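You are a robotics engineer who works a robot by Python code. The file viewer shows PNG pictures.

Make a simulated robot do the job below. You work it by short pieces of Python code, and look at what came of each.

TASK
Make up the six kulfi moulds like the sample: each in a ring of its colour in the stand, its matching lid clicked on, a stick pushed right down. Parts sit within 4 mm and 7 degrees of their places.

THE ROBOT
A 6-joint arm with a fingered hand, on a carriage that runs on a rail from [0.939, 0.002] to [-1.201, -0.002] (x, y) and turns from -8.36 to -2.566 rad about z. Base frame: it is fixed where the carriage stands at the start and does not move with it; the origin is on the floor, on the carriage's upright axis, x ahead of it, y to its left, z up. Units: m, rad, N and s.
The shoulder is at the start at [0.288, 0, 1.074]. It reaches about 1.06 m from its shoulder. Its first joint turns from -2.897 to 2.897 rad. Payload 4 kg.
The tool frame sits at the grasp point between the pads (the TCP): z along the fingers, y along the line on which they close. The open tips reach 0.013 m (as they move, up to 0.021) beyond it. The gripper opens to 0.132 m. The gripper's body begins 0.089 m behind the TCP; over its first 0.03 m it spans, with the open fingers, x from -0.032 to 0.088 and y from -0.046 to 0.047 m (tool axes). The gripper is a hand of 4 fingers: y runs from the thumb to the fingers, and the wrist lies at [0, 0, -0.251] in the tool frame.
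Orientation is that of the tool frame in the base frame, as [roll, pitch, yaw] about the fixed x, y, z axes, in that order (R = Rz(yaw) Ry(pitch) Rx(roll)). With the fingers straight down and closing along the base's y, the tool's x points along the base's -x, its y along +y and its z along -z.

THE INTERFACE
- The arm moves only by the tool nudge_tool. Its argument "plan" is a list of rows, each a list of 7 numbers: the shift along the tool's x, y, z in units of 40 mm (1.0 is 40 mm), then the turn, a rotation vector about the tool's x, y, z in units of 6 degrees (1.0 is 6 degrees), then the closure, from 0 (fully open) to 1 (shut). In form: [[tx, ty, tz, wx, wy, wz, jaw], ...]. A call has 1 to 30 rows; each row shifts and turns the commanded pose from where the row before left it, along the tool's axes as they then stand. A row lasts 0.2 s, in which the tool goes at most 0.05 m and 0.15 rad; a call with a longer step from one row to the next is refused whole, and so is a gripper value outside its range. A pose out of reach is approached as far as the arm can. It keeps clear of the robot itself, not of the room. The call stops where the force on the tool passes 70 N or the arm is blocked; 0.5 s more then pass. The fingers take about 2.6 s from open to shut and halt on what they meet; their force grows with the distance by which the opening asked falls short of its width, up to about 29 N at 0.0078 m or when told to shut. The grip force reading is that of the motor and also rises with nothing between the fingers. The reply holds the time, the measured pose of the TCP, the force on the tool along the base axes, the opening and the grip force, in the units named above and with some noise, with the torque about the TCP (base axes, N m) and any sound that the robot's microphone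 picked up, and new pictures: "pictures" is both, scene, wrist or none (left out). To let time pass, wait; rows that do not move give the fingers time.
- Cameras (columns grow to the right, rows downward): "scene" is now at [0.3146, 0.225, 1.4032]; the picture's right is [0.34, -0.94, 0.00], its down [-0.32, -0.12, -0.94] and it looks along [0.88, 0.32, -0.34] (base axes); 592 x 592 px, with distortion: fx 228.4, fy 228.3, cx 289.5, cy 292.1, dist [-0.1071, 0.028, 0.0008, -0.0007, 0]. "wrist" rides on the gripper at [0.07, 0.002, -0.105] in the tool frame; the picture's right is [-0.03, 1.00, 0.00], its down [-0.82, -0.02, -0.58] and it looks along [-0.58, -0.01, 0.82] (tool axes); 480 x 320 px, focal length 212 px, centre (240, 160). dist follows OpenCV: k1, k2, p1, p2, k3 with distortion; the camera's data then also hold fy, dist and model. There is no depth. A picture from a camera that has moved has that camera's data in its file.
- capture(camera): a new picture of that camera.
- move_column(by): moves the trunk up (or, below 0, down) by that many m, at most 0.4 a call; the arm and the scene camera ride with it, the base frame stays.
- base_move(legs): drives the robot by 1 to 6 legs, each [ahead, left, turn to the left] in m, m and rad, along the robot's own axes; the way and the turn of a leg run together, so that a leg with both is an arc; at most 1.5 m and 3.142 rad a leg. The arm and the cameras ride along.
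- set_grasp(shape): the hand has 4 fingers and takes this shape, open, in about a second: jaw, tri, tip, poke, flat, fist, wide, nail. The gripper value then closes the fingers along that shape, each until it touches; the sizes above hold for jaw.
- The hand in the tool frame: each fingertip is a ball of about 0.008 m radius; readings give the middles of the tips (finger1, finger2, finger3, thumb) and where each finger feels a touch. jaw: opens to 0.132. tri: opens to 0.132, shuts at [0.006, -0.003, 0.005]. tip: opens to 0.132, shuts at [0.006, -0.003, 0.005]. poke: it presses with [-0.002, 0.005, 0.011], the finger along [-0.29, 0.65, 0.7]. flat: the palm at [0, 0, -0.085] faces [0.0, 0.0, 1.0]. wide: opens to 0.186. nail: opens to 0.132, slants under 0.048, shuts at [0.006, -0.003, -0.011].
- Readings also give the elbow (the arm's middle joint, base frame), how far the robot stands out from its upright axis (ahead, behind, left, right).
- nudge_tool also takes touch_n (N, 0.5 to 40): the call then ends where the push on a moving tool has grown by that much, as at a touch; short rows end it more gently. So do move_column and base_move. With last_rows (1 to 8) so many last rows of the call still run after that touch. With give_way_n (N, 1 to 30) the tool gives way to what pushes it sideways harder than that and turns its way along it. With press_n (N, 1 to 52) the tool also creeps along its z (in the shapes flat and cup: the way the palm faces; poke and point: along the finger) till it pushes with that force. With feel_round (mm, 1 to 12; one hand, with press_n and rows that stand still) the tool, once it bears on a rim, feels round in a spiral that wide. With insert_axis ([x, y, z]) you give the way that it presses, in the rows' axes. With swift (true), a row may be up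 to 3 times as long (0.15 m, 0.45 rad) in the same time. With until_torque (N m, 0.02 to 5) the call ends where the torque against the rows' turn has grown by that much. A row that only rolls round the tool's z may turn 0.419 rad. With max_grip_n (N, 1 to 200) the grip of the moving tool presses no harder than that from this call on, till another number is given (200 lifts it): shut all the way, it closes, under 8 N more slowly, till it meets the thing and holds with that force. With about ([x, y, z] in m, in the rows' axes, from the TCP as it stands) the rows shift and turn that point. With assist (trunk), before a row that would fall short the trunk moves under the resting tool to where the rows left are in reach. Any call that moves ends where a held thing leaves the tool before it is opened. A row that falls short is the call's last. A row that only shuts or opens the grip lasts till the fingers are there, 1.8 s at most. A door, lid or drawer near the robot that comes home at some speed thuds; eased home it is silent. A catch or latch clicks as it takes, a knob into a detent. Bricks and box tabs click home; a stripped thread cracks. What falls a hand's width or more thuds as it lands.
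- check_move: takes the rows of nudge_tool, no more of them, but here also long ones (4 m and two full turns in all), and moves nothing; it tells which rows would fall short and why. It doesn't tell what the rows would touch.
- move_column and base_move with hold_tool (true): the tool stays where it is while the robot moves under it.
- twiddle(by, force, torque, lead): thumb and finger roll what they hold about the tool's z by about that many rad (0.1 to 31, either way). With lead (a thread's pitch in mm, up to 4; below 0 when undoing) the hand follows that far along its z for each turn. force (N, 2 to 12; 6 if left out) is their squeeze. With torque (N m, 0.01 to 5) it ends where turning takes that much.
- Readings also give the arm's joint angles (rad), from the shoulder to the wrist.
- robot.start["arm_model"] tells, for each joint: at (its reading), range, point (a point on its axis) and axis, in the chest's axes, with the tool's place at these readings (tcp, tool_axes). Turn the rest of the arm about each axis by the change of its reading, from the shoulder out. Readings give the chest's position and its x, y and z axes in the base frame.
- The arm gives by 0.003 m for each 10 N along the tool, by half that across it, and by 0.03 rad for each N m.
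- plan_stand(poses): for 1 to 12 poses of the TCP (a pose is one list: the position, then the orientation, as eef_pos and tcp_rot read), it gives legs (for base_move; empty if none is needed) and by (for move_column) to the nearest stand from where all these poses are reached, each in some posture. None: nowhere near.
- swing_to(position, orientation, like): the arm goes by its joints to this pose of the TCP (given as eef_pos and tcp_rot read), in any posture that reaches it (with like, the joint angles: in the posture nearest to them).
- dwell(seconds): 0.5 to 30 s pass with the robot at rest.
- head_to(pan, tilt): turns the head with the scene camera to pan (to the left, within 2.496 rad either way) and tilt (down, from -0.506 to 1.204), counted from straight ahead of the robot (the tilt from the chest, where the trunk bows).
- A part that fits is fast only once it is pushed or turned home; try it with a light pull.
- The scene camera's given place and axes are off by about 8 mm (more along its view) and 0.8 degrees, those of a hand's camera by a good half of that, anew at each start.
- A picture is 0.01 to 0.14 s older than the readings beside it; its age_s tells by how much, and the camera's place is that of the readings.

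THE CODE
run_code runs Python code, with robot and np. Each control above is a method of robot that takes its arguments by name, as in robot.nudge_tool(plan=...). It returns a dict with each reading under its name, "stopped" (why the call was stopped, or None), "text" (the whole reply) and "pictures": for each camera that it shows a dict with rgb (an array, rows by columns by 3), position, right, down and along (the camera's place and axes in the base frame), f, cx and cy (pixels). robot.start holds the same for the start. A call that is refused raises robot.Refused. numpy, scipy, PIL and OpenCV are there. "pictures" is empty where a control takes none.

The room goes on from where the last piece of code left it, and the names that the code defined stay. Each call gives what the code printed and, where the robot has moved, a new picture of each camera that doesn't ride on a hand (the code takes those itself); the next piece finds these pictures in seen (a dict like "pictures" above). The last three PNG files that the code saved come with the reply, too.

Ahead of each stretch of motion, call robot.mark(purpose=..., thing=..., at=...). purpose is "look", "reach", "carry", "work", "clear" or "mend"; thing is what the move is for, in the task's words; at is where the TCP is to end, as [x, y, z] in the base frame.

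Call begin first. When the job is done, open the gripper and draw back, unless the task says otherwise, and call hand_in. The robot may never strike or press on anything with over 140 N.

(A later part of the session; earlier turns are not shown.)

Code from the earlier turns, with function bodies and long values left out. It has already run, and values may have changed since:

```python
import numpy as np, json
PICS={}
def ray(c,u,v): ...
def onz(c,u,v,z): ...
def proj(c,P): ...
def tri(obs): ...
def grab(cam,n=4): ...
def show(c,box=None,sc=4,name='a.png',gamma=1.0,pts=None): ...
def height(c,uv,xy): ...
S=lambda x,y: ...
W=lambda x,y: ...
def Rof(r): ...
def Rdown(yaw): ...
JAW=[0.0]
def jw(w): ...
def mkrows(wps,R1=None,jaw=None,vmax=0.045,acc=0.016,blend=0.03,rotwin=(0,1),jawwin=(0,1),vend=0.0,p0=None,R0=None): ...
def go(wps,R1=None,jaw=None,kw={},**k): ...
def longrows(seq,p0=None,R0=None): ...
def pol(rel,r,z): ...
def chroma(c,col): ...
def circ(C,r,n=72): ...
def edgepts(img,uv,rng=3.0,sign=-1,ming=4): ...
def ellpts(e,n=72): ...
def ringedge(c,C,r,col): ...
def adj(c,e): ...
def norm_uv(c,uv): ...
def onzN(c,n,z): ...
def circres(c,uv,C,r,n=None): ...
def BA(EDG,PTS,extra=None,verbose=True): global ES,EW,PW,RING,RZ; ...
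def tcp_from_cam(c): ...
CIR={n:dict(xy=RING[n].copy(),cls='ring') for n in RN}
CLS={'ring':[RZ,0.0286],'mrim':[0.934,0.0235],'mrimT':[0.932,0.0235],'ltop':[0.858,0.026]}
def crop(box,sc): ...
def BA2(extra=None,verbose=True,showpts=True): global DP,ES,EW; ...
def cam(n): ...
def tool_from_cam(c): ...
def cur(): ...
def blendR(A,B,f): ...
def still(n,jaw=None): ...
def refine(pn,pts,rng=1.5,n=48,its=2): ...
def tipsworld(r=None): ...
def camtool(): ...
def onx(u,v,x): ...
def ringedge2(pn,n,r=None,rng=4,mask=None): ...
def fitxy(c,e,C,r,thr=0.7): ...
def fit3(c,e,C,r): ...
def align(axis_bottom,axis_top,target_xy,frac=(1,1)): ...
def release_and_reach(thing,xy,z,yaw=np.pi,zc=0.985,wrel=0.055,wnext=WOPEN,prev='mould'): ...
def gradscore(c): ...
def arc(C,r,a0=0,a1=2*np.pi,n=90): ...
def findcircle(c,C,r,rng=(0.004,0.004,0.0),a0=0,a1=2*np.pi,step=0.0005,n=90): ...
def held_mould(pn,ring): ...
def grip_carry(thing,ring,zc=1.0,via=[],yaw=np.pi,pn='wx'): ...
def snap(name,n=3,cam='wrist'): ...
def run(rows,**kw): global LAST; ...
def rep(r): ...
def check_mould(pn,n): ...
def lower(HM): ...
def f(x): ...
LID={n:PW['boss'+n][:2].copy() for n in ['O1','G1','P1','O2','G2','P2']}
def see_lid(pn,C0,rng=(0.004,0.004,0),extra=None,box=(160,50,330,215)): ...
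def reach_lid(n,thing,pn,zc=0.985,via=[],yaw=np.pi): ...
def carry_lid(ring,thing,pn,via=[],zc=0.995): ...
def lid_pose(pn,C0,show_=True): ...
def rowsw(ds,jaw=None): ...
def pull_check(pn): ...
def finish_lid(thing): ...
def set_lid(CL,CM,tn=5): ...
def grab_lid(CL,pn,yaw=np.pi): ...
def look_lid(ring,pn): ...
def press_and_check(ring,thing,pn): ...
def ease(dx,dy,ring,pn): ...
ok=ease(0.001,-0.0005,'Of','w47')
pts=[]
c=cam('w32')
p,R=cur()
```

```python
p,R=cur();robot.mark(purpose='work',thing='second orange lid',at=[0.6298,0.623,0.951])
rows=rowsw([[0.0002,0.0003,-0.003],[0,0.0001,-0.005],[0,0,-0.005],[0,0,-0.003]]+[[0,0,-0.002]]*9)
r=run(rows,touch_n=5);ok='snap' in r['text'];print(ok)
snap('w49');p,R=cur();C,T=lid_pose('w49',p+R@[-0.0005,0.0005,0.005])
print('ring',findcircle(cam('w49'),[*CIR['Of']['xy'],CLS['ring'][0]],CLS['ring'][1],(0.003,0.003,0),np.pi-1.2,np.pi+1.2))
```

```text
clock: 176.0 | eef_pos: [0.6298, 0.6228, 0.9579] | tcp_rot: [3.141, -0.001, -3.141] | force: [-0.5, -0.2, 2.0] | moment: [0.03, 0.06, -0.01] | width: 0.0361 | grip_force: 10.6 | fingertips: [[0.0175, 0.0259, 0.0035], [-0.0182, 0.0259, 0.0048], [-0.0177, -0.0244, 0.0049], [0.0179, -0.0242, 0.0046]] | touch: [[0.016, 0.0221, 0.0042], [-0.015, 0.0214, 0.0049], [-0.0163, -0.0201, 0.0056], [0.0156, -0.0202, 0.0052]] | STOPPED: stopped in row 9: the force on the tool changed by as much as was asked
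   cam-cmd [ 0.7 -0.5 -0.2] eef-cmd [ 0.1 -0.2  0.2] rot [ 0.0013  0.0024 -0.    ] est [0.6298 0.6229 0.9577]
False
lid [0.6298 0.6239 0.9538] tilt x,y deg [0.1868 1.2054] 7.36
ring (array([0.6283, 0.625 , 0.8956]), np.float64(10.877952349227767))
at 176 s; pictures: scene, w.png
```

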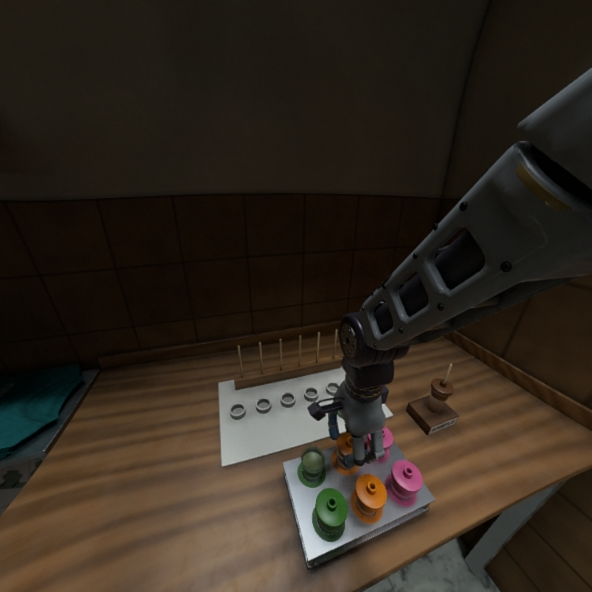

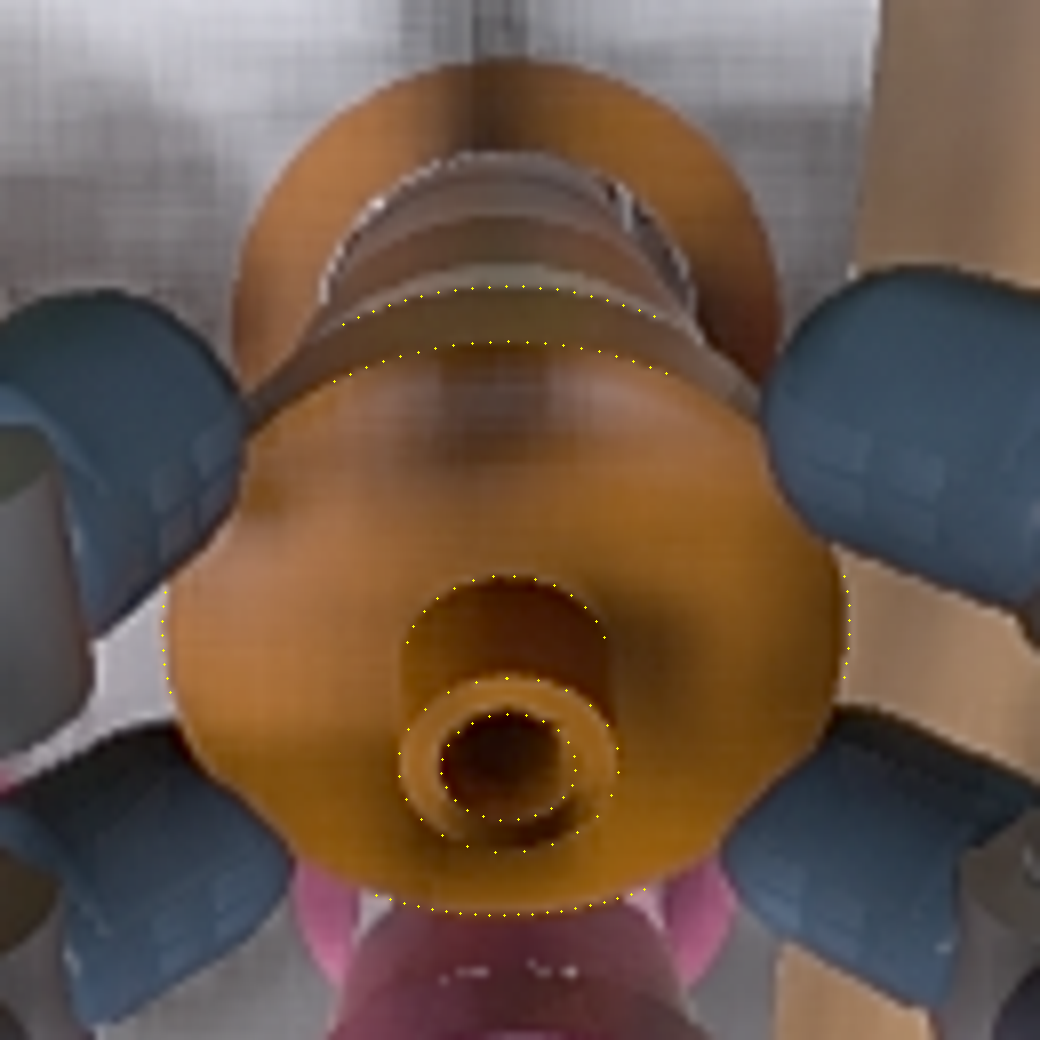

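```python
def ease(dx,dy,ring,pn):
    r=run(rowsw([[0,0,0.003],[dx,dy,0.0005],[0,0,-0.001]]+[[0,0,-0.0015]]*9),touch_n=5)
    snap(pn);p,R=cur();C,T=lid_pose(pn,p+R@[-0.0005,0.0005,0.005])
    print('ring',findcircle(cam(pn),[*CIR[ring]['xy'],CLS['ring'][0]],CLS['ring'][1],(0.003,0.003,0),np.pi-1.2,np.pi+1.2))
    return 'snap' in r['text']
ok=ease(-0.0007,0.0003,'Of','w50');print(ok)
```

```text
clock: 178.9 | eef_pos: [0.6291, 0.6234, 0.9516] | tcp_rot: [3.141, 0.001, -3.141] | force: [-0.1, 0.0, 0.8] | moment: [0.01, 0.03, 0.01] | width: 0.0361 | grip_force: 10.3 | fingertips: [[0.0175, 0.0259, 0.0035], [-0.0182, 0.0259, 0.0048], [-0.0177, -0.0244, 0.0049], [0.0179, -0.0242, 0.0046]] | touch: [[0.016, 0.0218, 0.0041], [-0.0151, 0.0203, 0.0054], [-0.0163, -0.0194, 0.0048], [0.0154, -0.0195, 0.0052]] | heard: snap | STOPPED: stopped in row 12: the force on the tool changed by as much as was asked
   cam-cmd [ 0.8 -0.5 -0.2] eef-cmd [-0.   0.2  0.2] rot [ 0.0008  0.0002 -0.0004] est [0.6293 0.6231 0.9514]
lid [0.6292 0.6241 0.9475] tilt x,y deg [0.414  1.0426] 6.86
ring (array([0.6284, 0.625 , 0.8956]), np.float64(10.820797911832628))
True
at 179 s; pictures: scene, w.png
```

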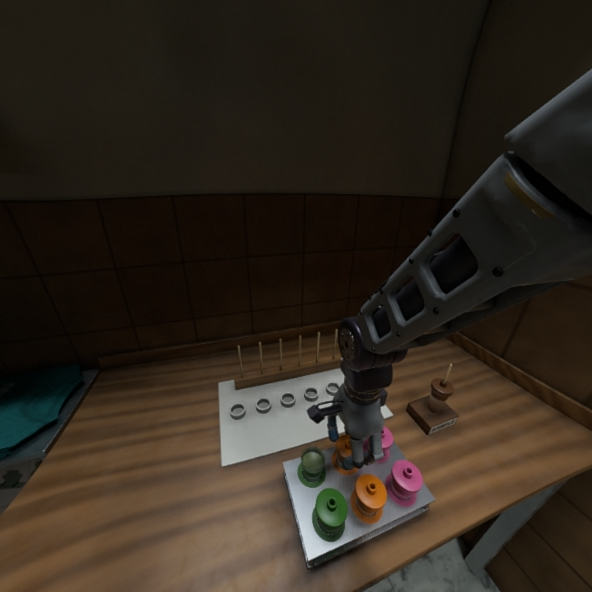

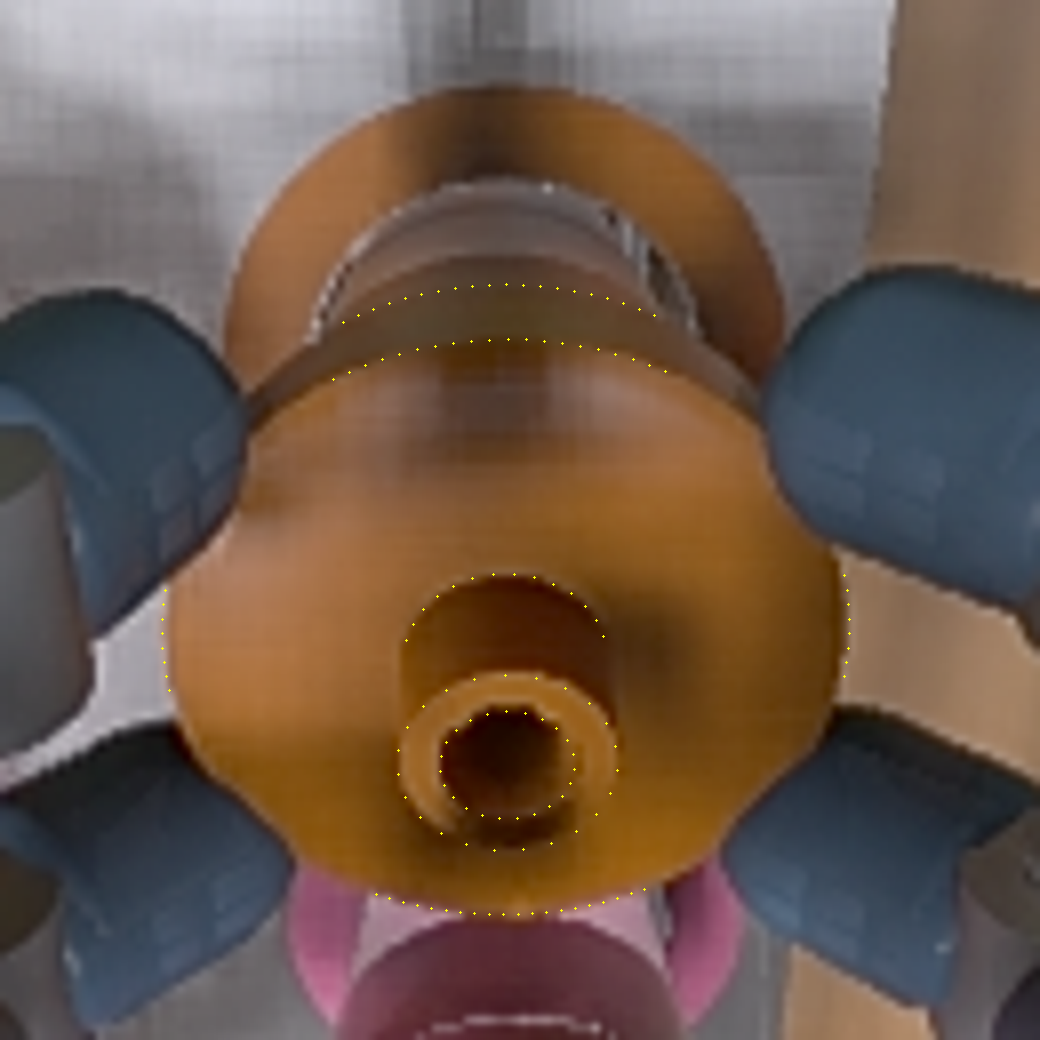

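```python
r=pull_check('w50b');assert r['mean force'][2]<-0.35
run(rowsw([[-0.001,0.0009,-0.002],[0,0,-0.0026]]))
p,R=cur();robot.mark(purpose='clear',thing='second orange lid',at=[p[0],p[1],0.988])
run(still(1,jw(0.053)))
LID['G2']=np.array([0.7048,0.7595])
CL=reach_lid('G2','second green lid','w51',zc=0.99)
```

```text
clock: 180.2 | eef_pos: [0.6291, 0.623, 0.9542] | tcp_rot: [3.141, 0.001, -3.141] | force: [-0.1, -0.3, 0.1] | mean force: [-0.22, 0.08, -0.49] | moment: [0.01, -0.01, -0.01] | width: 0.0361 | grip_force: 10.4 | fingertips: [[0.0175, 0.0273, 0.0053], [-0.0182, 0.0259, 0.0048], [-0.0177, -0.0244, 0.0049], [0.0179, -0.0242, 0.0046]] | touch: [[0.0161, 0.0217, 0.0037], [-0.0155, 0.0204, 0.0048], [-0.0161, -0.02, 0.0053], [0.0155, -0.0198, 0.0054]]  
   cam-cmd [ 0.2 -0.3 -2.7] eef-cmd [-0.2 -0.1 -1.2] rot [ 0.0002 -0.0001  0.    ] est [0.6293 0.6231 0.9547]
clock: 181.1 | eef_pos: [0.6276, 0.6237, 0.9509] | tcp_rot: [3.141, 0.001, -3.141] | force: [0.3, -0.3, 5.2] | moment: [-0.01, 0.0, -0.04] | width: 0.0361 | grip_force: 9.8 | fingertips: [[0.0184, 0.0272, 0.004], [-0.0182, 0.0259, 0.0048], [-0.0177, -0.0244, 0.0049], [0.0179, -0.0242, 0.0046]] | touch: [[0.0157, 0.0225, 0.004], [-0.0148, 0.0212, 0.0052], [-0.0162, -0.0199, 0.0049], [0.0153, -0.0199, 0.0045]]  
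   cam-cmd [-0.6  0.4 -1. ] eef-cmd [-0.7 -0.3  0.8] rot [ 0.0009 -0.0004  0.0004] est [0.628  0.624  0.9501]
clock: 182.8 | eef_pos: [0.6275, 0.6236, 0.9508] | tcp_rot: [3.141, 0.001, -3.141] | force: [0.0, 0.3, 0.3] | mean force: [0.03, 0.06, 0.98] | moment: [-0.02, 0.01, -0.02] | width: 0.0542 | grip_force: 0.1 | fingertips: [[0.0179, 0.0352, 0.0046], [-0.0192, 0.0337, 0.005], [-0.0181, -0.0344, 0.005], [0.0193, -0.0349, 0.0046]]  
   cam-cmd [-0.5  0.4 -1.1] eef-cmd [-0.5 -0.4  0.7] rot [ 0.     -0.0001  0.0003] est [0.628  0.624  0.9501]
clock: 185.3 | eef_pos: [0.7042, 0.7593, 0.8778] | tcp_rot: [3.141, 0.001, -3.141] | force: [-0.6, -0.2, -0.2] | moment: [-0.01, -0.01, -0.01] | width: 0.0634 | grip_force: 0.2 | fingertips: [[0.0184, 0.0405, 0.0048], [-0.0181, 0.0406, 0.0051], [-0.0181, -0.0397, 0.0058], [0.0191, -0.0401, 0.0047]]  
   cam-cmd [ 0.5  0.2 -1.2] eef-cmd [-0.6 -0.2 -0.2] rot [ 0.0004 -0.0009  0.0002] est [0.7048 0.7595 0.8777]
lid top [0.7065 0.7599 0.8663] in tool [-0.0018  0.0004  0.0114] 9.3
at 185 s; pictures: scene, b.png, w.png
```

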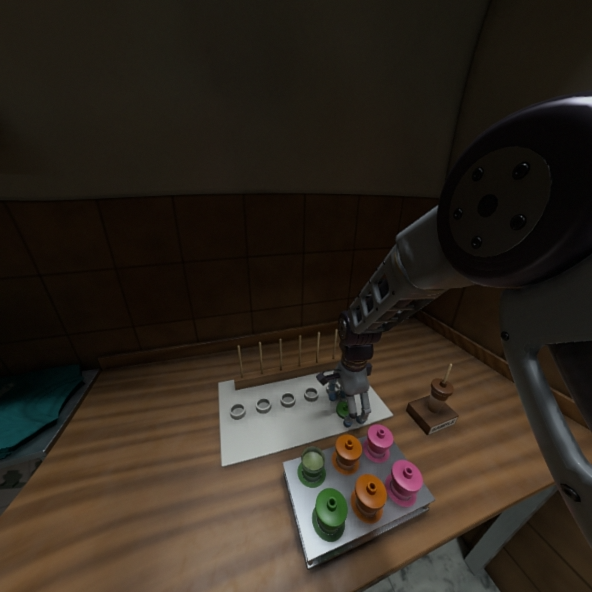

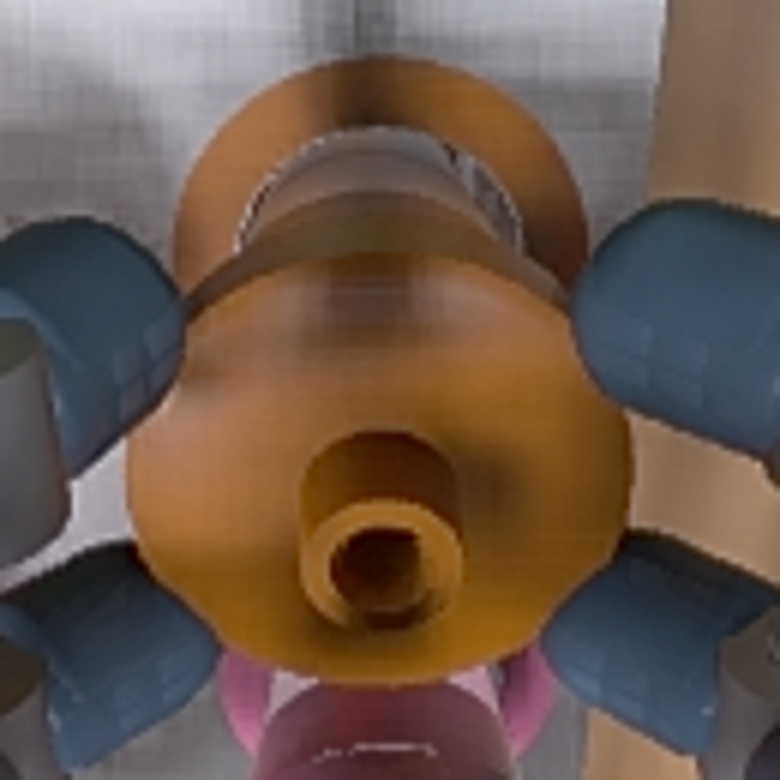

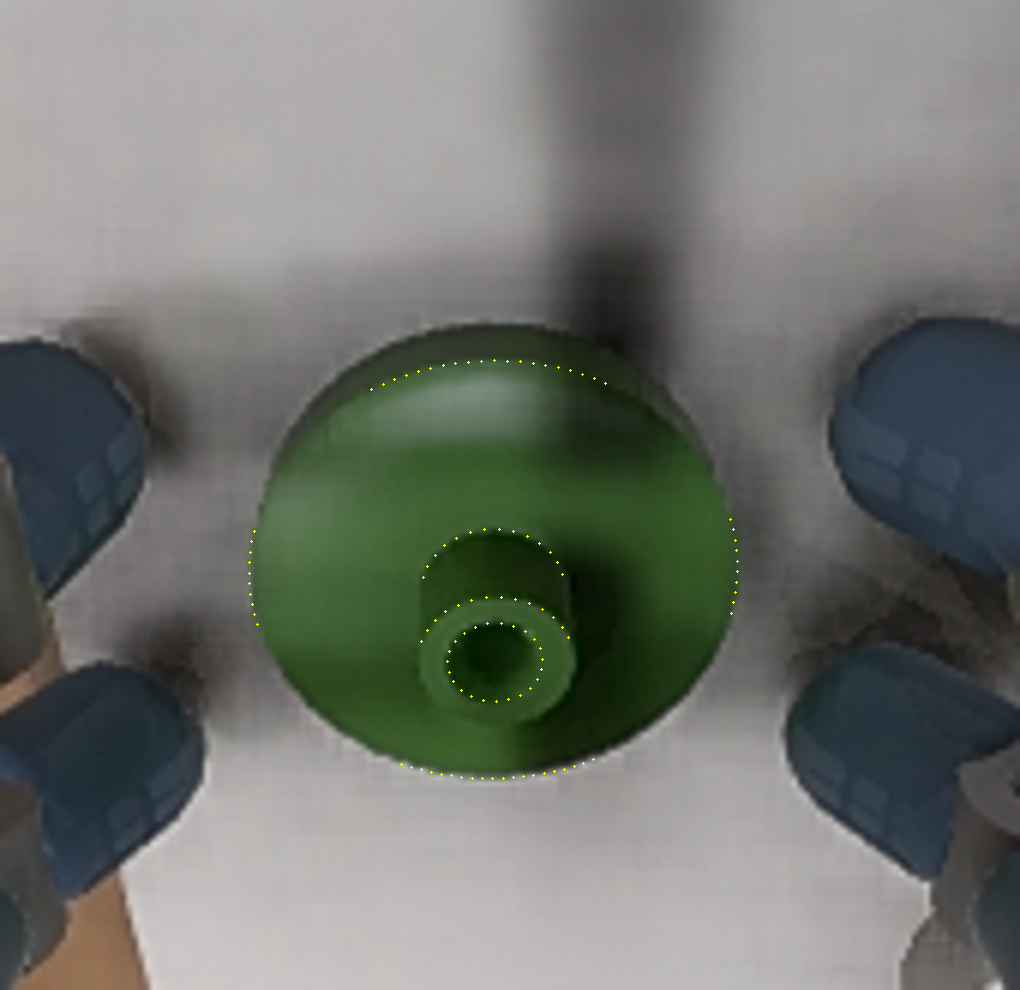

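```python
CL=grab_lid(CL,'w52')
CL,CM=carry_lid('Gf','second green lid','w53');print(CL,CM)
show(PICS['w53'],(205,60,280,125),14,'a.png',0.6)
```

```text
clock: 186.6 | eef_pos: [0.7053, 0.7601, 0.8731] | tcp_rot: [3.141, 0.001, -3.141] | force: [0.1, 0.3, 0.5] | moment: [0.0, -0.03, -0.03] | width: 0.0562 | grip_force: 0.1 | fingertips: [[0.0185, 0.0354, 0.0053], [-0.0179, 0.0353, 0.0048], [-0.0183, -0.0359, 0.0049], [0.0191, -0.036, 0.0052]] | touch: [[0.0203, 0.0359, 0.0143], -, -, -] | STOPPED: stopped in row 4: the force on the tool changed by as much as was asked
   cam-cmd [ 0.5  0.6 -0.8] eef-cmd [-0.5  0.5  0.8] rot [ 0.0004 -0.0006  0.0003] est [0.7058 0.7598 0.8723]
clock: 188.1 | eef_pos: [0.7053, 0.7602, 0.8731] | tcp_rot: [3.141, 0.001, -3.141] | force: [-0.1, 0.6, 1.4] | moment: [0.05, 0.0, -0.01] | width: 0.0352 | grip_force: 9.7 | fingertips: [[0.0178, 0.0278, 0.0044], [-0.0177, 0.0294, 0.005], [-0.018, -0.0261, 0.005], [0.0189, -0.0252, 0.0064]] | touch: [[0.0153, 0.0242, 0.0066], [-0.0152, 0.0251, 0.0066], [-0.014, -0.0214, 0.0043], [0.0139, -0.0211, 0.0073]]  
   cam-cmd [ 0.6  0.5 -0. ] eef-cmd [-0.5  0.4  1.6] rot [ 0.0003 -0.0005  0.0001] est [0.7058 0.76   0.8717]
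lid top [0.7068 0.7612 0.8657] in tool [-0.001   0.0012  0.0061] 8.9
clock: 190.7 | eef_pos: [0.5543, 0.6246, 0.9949] | tcp_rot: [3.14, 0.003, -3.141] | force: [0.8, 0.6, -0.3] | moment: [-0.02, 0.01, 0.01] | width: 0.034 | grip_force: 10.6 | fingertips: [[0.0182, 0.0251, 0.0045], [-0.017, 0.0263, 0.0053], [-0.0172, -0.025, 0.0048], [0.019, -0.0245, 0.0045]] | touch: [[0.0153, 0.0225, 0.004], [-0.015, 0.022, 0.0055], [-0.0149, -0.0207, 0.0051], [0.0158, -0.0202, 0.005]]  
   cam-cmd [ 1.2  0.9 -0.1] eef-cmd [ 1.7  0.1 -0.1] rot [ 0.0017 -0.0038  0.0008] est [0.5531 0.6247 0.995 ]
mould rim [0.5535 0.6261 0.944 ] ring [0.5522 0.6249 0.8956] rim-ring [1.3 1.2] 10.4 11.8
lid top [0.5542 0.6252 0.9889] in tool [-0.0011  0.0006  0.0061] 9.2
lid [0.5536 0.6252 0.9896] tilt x,y deg [-0.0233  1.0394] 7.06
[0.5539 0.6252 0.9892] [0.5532 0.6256 0.9198]
at 191 s; pictures: scene, w.png, a.png
```

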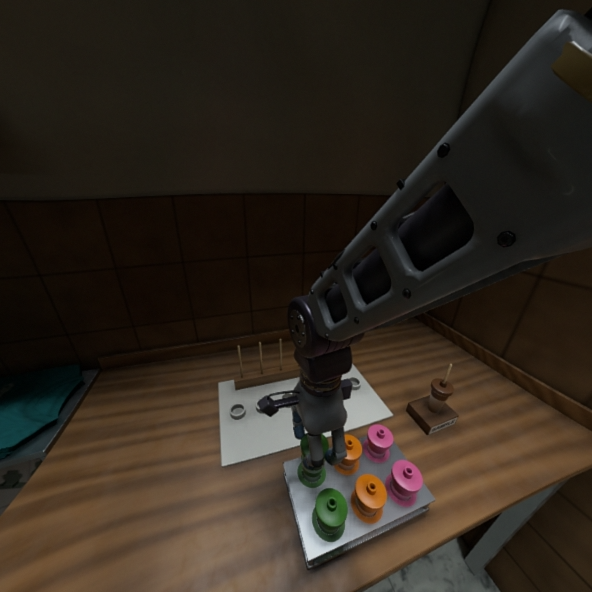

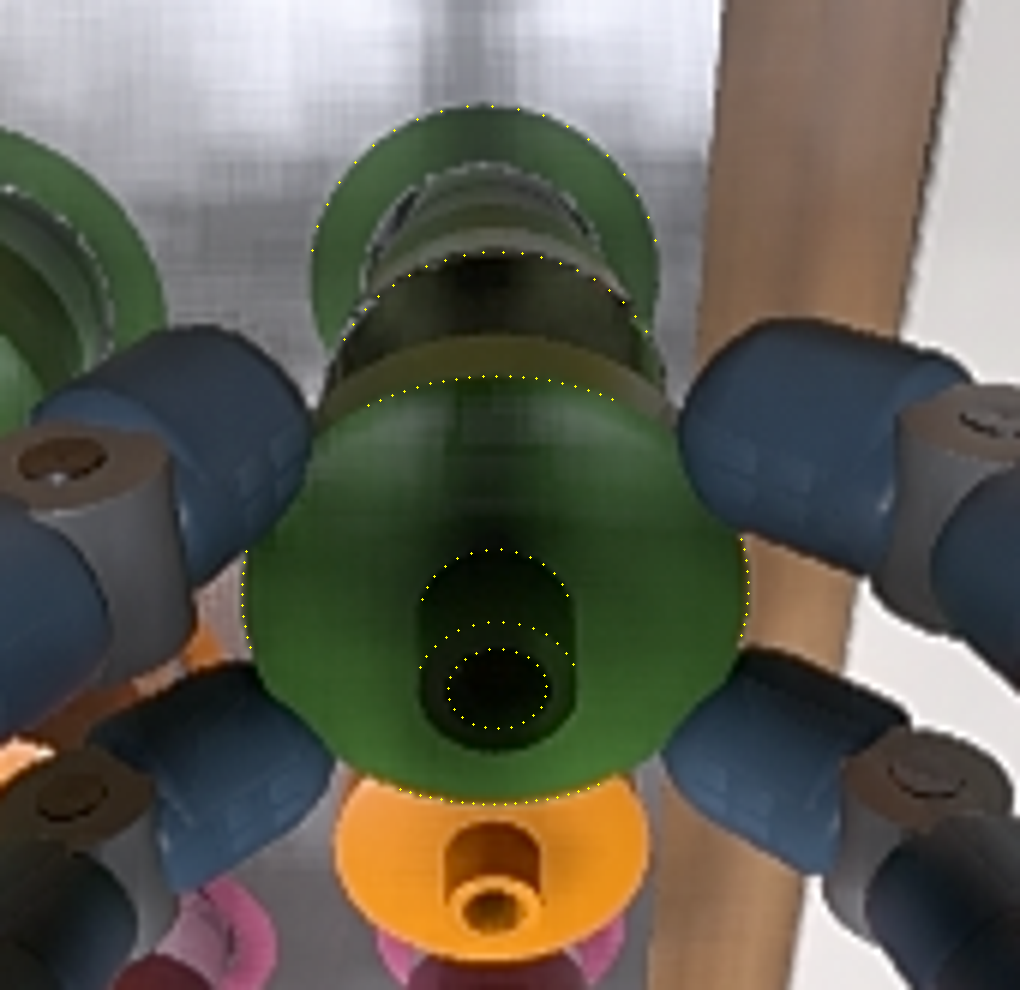

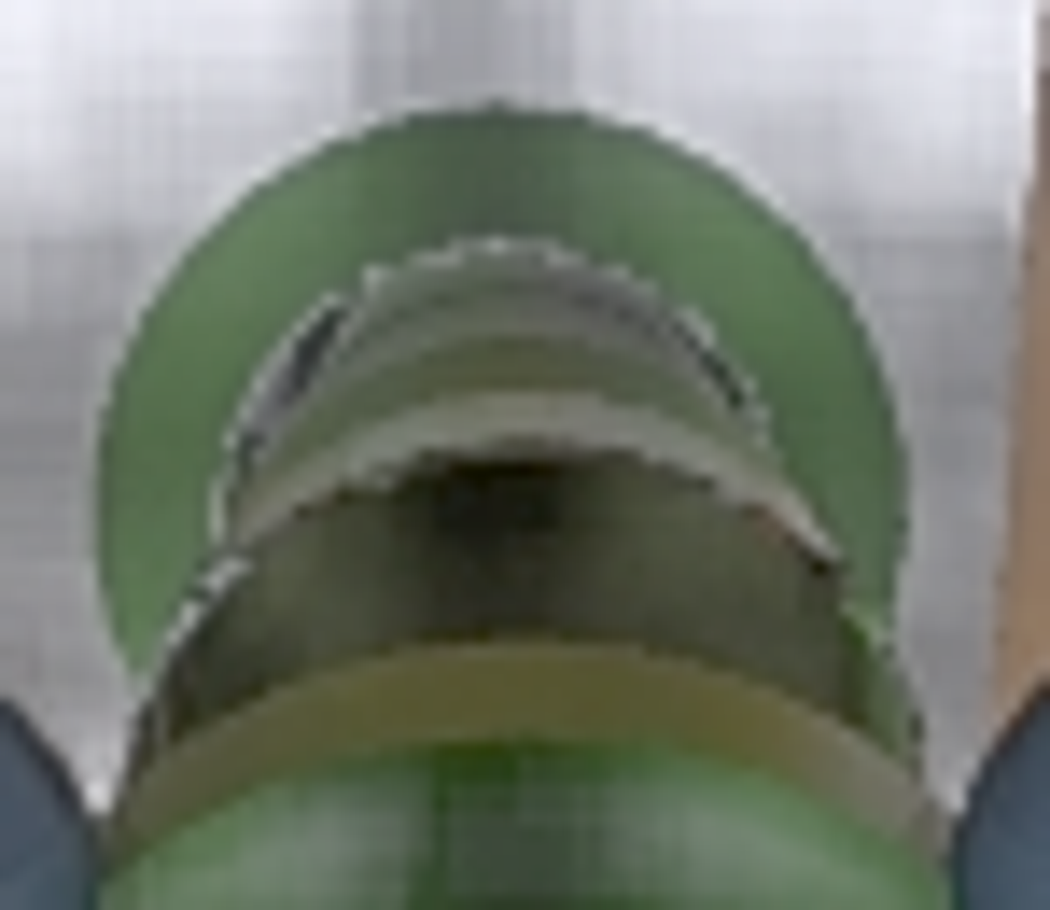

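```python
CM[:2]=[0.5537,0.6261]
press_and_check('Gf','second green lid','w54')
```

```text
clock: 193.9 | eef_pos: [0.5526, 0.6266, 0.9585] | tcp_rot: [3.141, 0.003, -3.141] | force: [0.7, -0.3, 2.2] | moment: [0.01, -0.07, -0.03] | width: 0.0352 | grip_force: 10.6 | fingertips: [[0.0182, 0.0251, 0.0045], [-0.017, 0.0263, 0.0053], [-0.0172, -0.025, 0.0048], [0.019, -0.0245, 0.0045]] | touch: [[0.0145, 0.0213, 0.0043], [-0.0154, 0.0227, 0.0059], [-0.0148, -0.0209, 0.0047], [0.0159, -0.0202, 0.0053]] | STOPPED: stopped in row 13: the force on the tool changed by as much as was asked
   cam-cmd [ 0.  -0.5 -0.8] eef-cmd [-0.4  1.1  0.8] rot [ 0.0014 -0.0029  0.0006] est [0.5529 0.6256 0.9577]
lid top z 0.9519635259255281
False
lid [0.5534 0.6261 0.9532] tilt x,y deg [-0.1798 -0.841 ] 6.27
ring (array([0.5528, 0.6252, 0.8956]), np.float64(11.620160738351824))
Traceback (most recent call last):
  File "code66", line 3, in <module>
    press_and_check('Gf','second green lid','w54')
    ~~~~~~~~~~~~~~~^^^^^^^^^^^^^^^^^^^^^^^^^^^^^^^
  File "code56", line 7, in press_and_check
    assert ok
           ^^
AssertionError
at 194 s; pictures: scene, w.png
```

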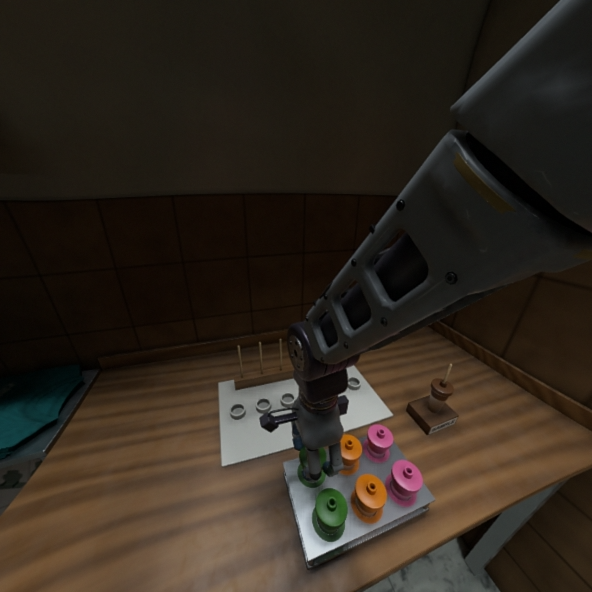

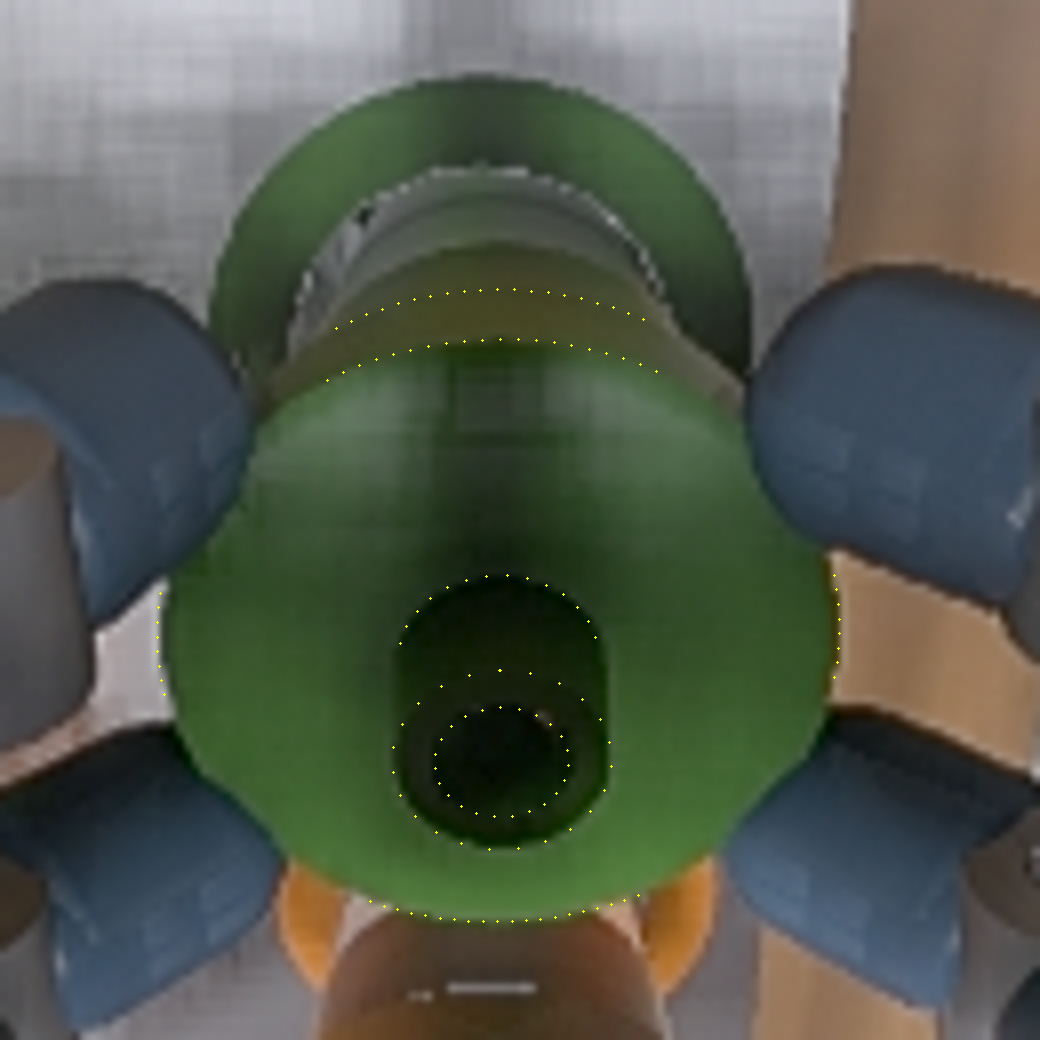

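```python
robot.mark(purpose='mend',thing='second green lid',at=[0.5537,0.6256,0.951])
ok=ease(0.0008,0.0,'Gf','w55');print(ok)
```

```text
clock: 196.8 | eef_pos: [0.5538, 0.6245, 0.9505] | tcp_rot: [3.141, 0.001, -3.141] | force: [-0.5, -0.3, 1.9] | moment: [-0.03, 0.0, -0.01] | width: 0.0351 | grip_force: 9.9 | fingertips: [[0.0182, 0.0251, 0.0045], [-0.017, 0.0263, 0.0053], [-0.0172, -0.025, 0.0048], [0.0182, -0.0238, 0.0044]] | touch: [[0.0147, 0.0219, 0.0046], [-0.0154, 0.0225, 0.0048], [-0.0156, -0.0214, 0.0056], [0.0148, -0.0207, 0.0052]] | heard: snap | STOPPED: stopped in row 12: the force on the tool changed by as much as was asked
   cam-cmd [ 0.8 -0.8  0.5] eef-cmd [ 0.1 -1.1 -0.5] rot [-0.0002 -0.      0.0007] est [0.5539 0.6253 0.951 ]
lid [0.5544 0.626  0.9466] tilt x,y deg [0.3674 0.9646] 6.45
ring (array([0.553 , 0.6253, 0.8956]), np.float64(11.60924026026625))
True
at 197 s; pictures: scene, w.png
```

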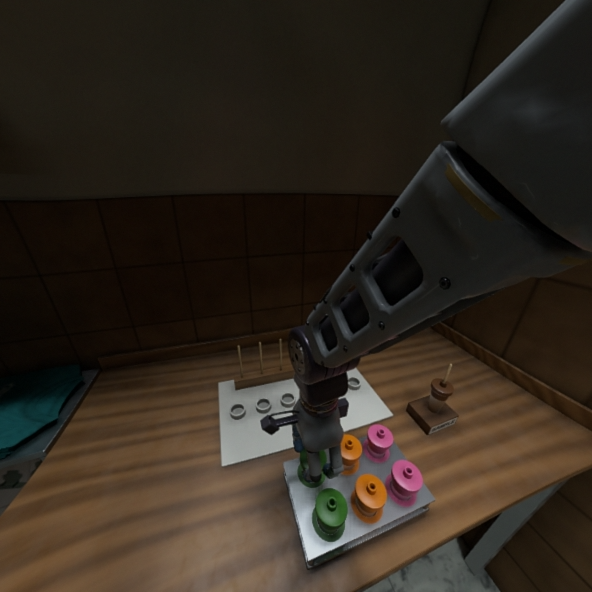

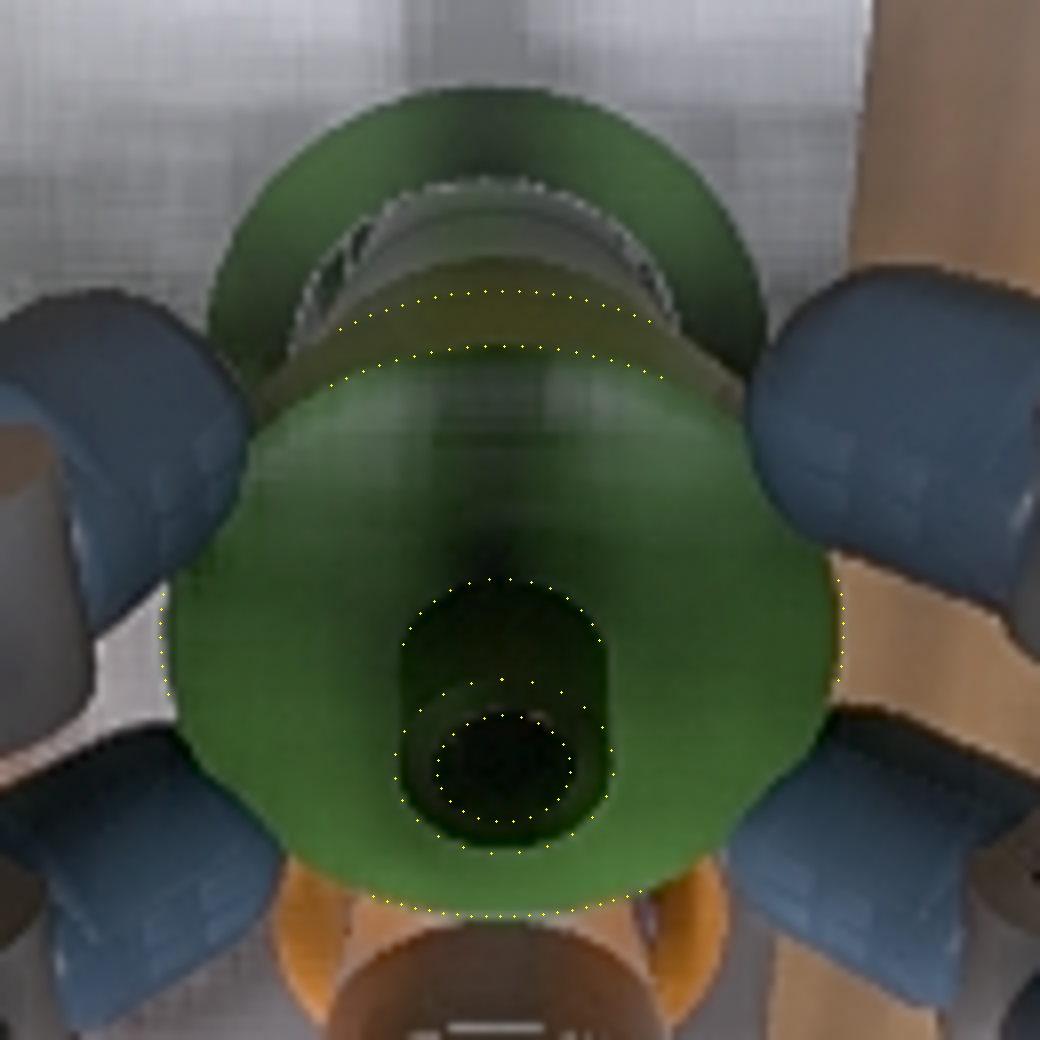

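```python
robot.mark(purpose='work',thing='second green lid',at=[0.5526,0.6246,0.951])
r=pull_check('w55b');assert r['mean force'][2]<-0.35
run(rowsw([[-0.0013,-0.0006,-0.002],[0,0,-0.0022]]))
p,R=cur();robot.mark(purpose='clear',thing='second green lid',at=[p[0],p[1],0.99])
run(still(1,jw(0.053)))
xy=np.array([0.450+0.006,0.932+0.003])
robot.mark(purpose='reach',thing='first stick',at=[*xy,0.992]);p,R=cur()
rows=mkrows([[p[0],p[1],1.0],[0.475,0.87,1.045],[*xy,1.04]],Rdown(np.pi),jw(0.09),blend=[0.03,0.05],acc=0.013,jawwin=(0.2,0.9))
t=robot.check_move(plan=rows)['text'].split('\n')[0];print(t);assert t.startswith('every')
run(rows)
r=robot.set_grasp(shape='tip');LAST=r;JAW[0]=0.0;print(r['text'])
snap('w56');show(PICS['w56'],None,3,'w.png',0.8)
snap('s56',4,'scene');show(PICS['s56'],(170,270,470,560),4,'a.png',0.75)
```

```text
clock: 198.4 | eef_pos: [0.5521, 0.6245, 0.9548] | tcp_rot: [3.141, 0.001, -3.141] | force: [0.0, -0.4, -0.9] | mean force: [-0.03, 0.23, -0.91] | moment: [-0.03, 0.01, 0.0] | width: 0.0351 | grip_force: 10.7 | fingertips: [[0.0179, 0.0253, 0.0036], [-0.017, 0.0263, 0.0053], [-0.0172, -0.025, 0.0048], [0.019, -0.0237, 0.0043]] | touch: [[0.0146, 0.0226, 0.0034], [-0.0153, 0.0212, 0.005], [-0.0153, -0.0218, 0.0049], [0.015, -0.0206, 0.0055]]  
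   cam-cmd [0.7 0.4 0.1] eef-cmd [-1.8 -0.8 -0.2] rot [ 0.0003 -0.0006  0.0001] est [0.5537 0.6252 0.955 ]
clock: 199.3 | eef_pos: [0.5524, 0.6256, 0.951] | tcp_rot: [3.141, 0.001, -3.141] | force: [-0.5, -0.5, 1.4] | moment: [-0.01, 0.05, 0.02] | width: 0.0351 | grip_force: 10.1 | fingertips: [[0.0179, 0.0253, 0.0036], [-0.017, 0.0263, 0.0053], [-0.0172, -0.025, 0.0048], [0.019, -0.0237, 0.0043]] | touch: [[0.0149, 0.0221, 0.0035], [-0.0143, 0.0217, 0.005], [-0.0146, -0.0207, 0.0049], [0.0151, -0.021, 0.0049]]  
   cam-cmd [1.  0.2 0.9] eef-cmd [0.  1.  0.2] rot [0.0007 0.0005 0.0006] est [0.5526 0.6248 0.951 ]
clock: 200.8 | eef_pos: [0.5529, 0.6246, 0.9511] | tcp_rot: [3.141, 0.001, -3.141] | force: [0.7, 0.2, 0.4] | mean force: [-0.22, -0.01, 1.08] | moment: [0.03, 0.03, 0.05] | width: 0.0542 | grip_force: 0.0 | fingertips: [[0.018, 0.0352, 0.0049], [-0.0175, 0.0354, 0.0044], [-0.0185, -0.0359, 0.0046], [0.0186, -0.0348, 0.0052]]  
   cam-cmd [ 0.7 -0.2  0.1] eef-cmd [ 0.3 -0.2  0.1] rot [-0.0004 -0.0002 -0.0005] est [0.5526 0.6248 0.951 ]
every row is in reach
clock: 203.7 | eef_pos: [0.4573, 0.9349, 1.0392] | tcp_rot: [-3.141, -0.005, -3.14] | force: [0.1, 0.6, -0.8] | moment: [0.0, -0.02, -0.04] | width: 0.0858 | grip_force: 0.0 | fingertips: [[0.0177, 0.0524, 0.0047], [-0.0182, 0.0531, 0.0051], [-0.0183, -0.0518, 0.0055], [0.0188, -0.0536, 0.0045]]  
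   cam-cmd [ 1.2 -0.7 -1.4] eef-cmd [ 1.3 -0.1 -0.8] rot [-0.0008  0.0053  0.0015] est [0.4564 0.9349 1.0396]
clock: 204.6
eef_pos: [0.4574, 0.9349, 1.039]
tcp_rot: [-3.141, -0.005, -3.14]
force: [0.5, -0.1, -0.4]
moment: [0.01, 0.01, 0.03]
width: 0.1292
grip_force: 0.1
shape: tip
fingertips: [[0.0176, 0.0742, 0.0054], [-0.0185, 0.0729, 0.0061], [-0.018, -0.0743, 0.0071], [0.0188, -0.0735, 0.0059]]
joint angles: [-0.92, 0.892, 0.0, 0.836, 0.005, 1.414, 0.194]
elbow: [0.5302, 0.5622, 1.3086]
trunk travel left (down, up): [-0.39, 0.239]
robot x, y, heading: [0.4089, 0.0006, 0.847]
stands out: [0.809, 1.32, 1.463, 0.655]
chest position: [0.6007, 0.2166, 1.074]
chest axes: [[0.6628, 0.7488, 0.0], [-0.7488, 0.6628, 0.0], [0.0, 0.0, 1.0]]
head pan, tilt: [0.435, 0.403]
at 205 s; pictures: scene, b.png, w.png, a.png
```

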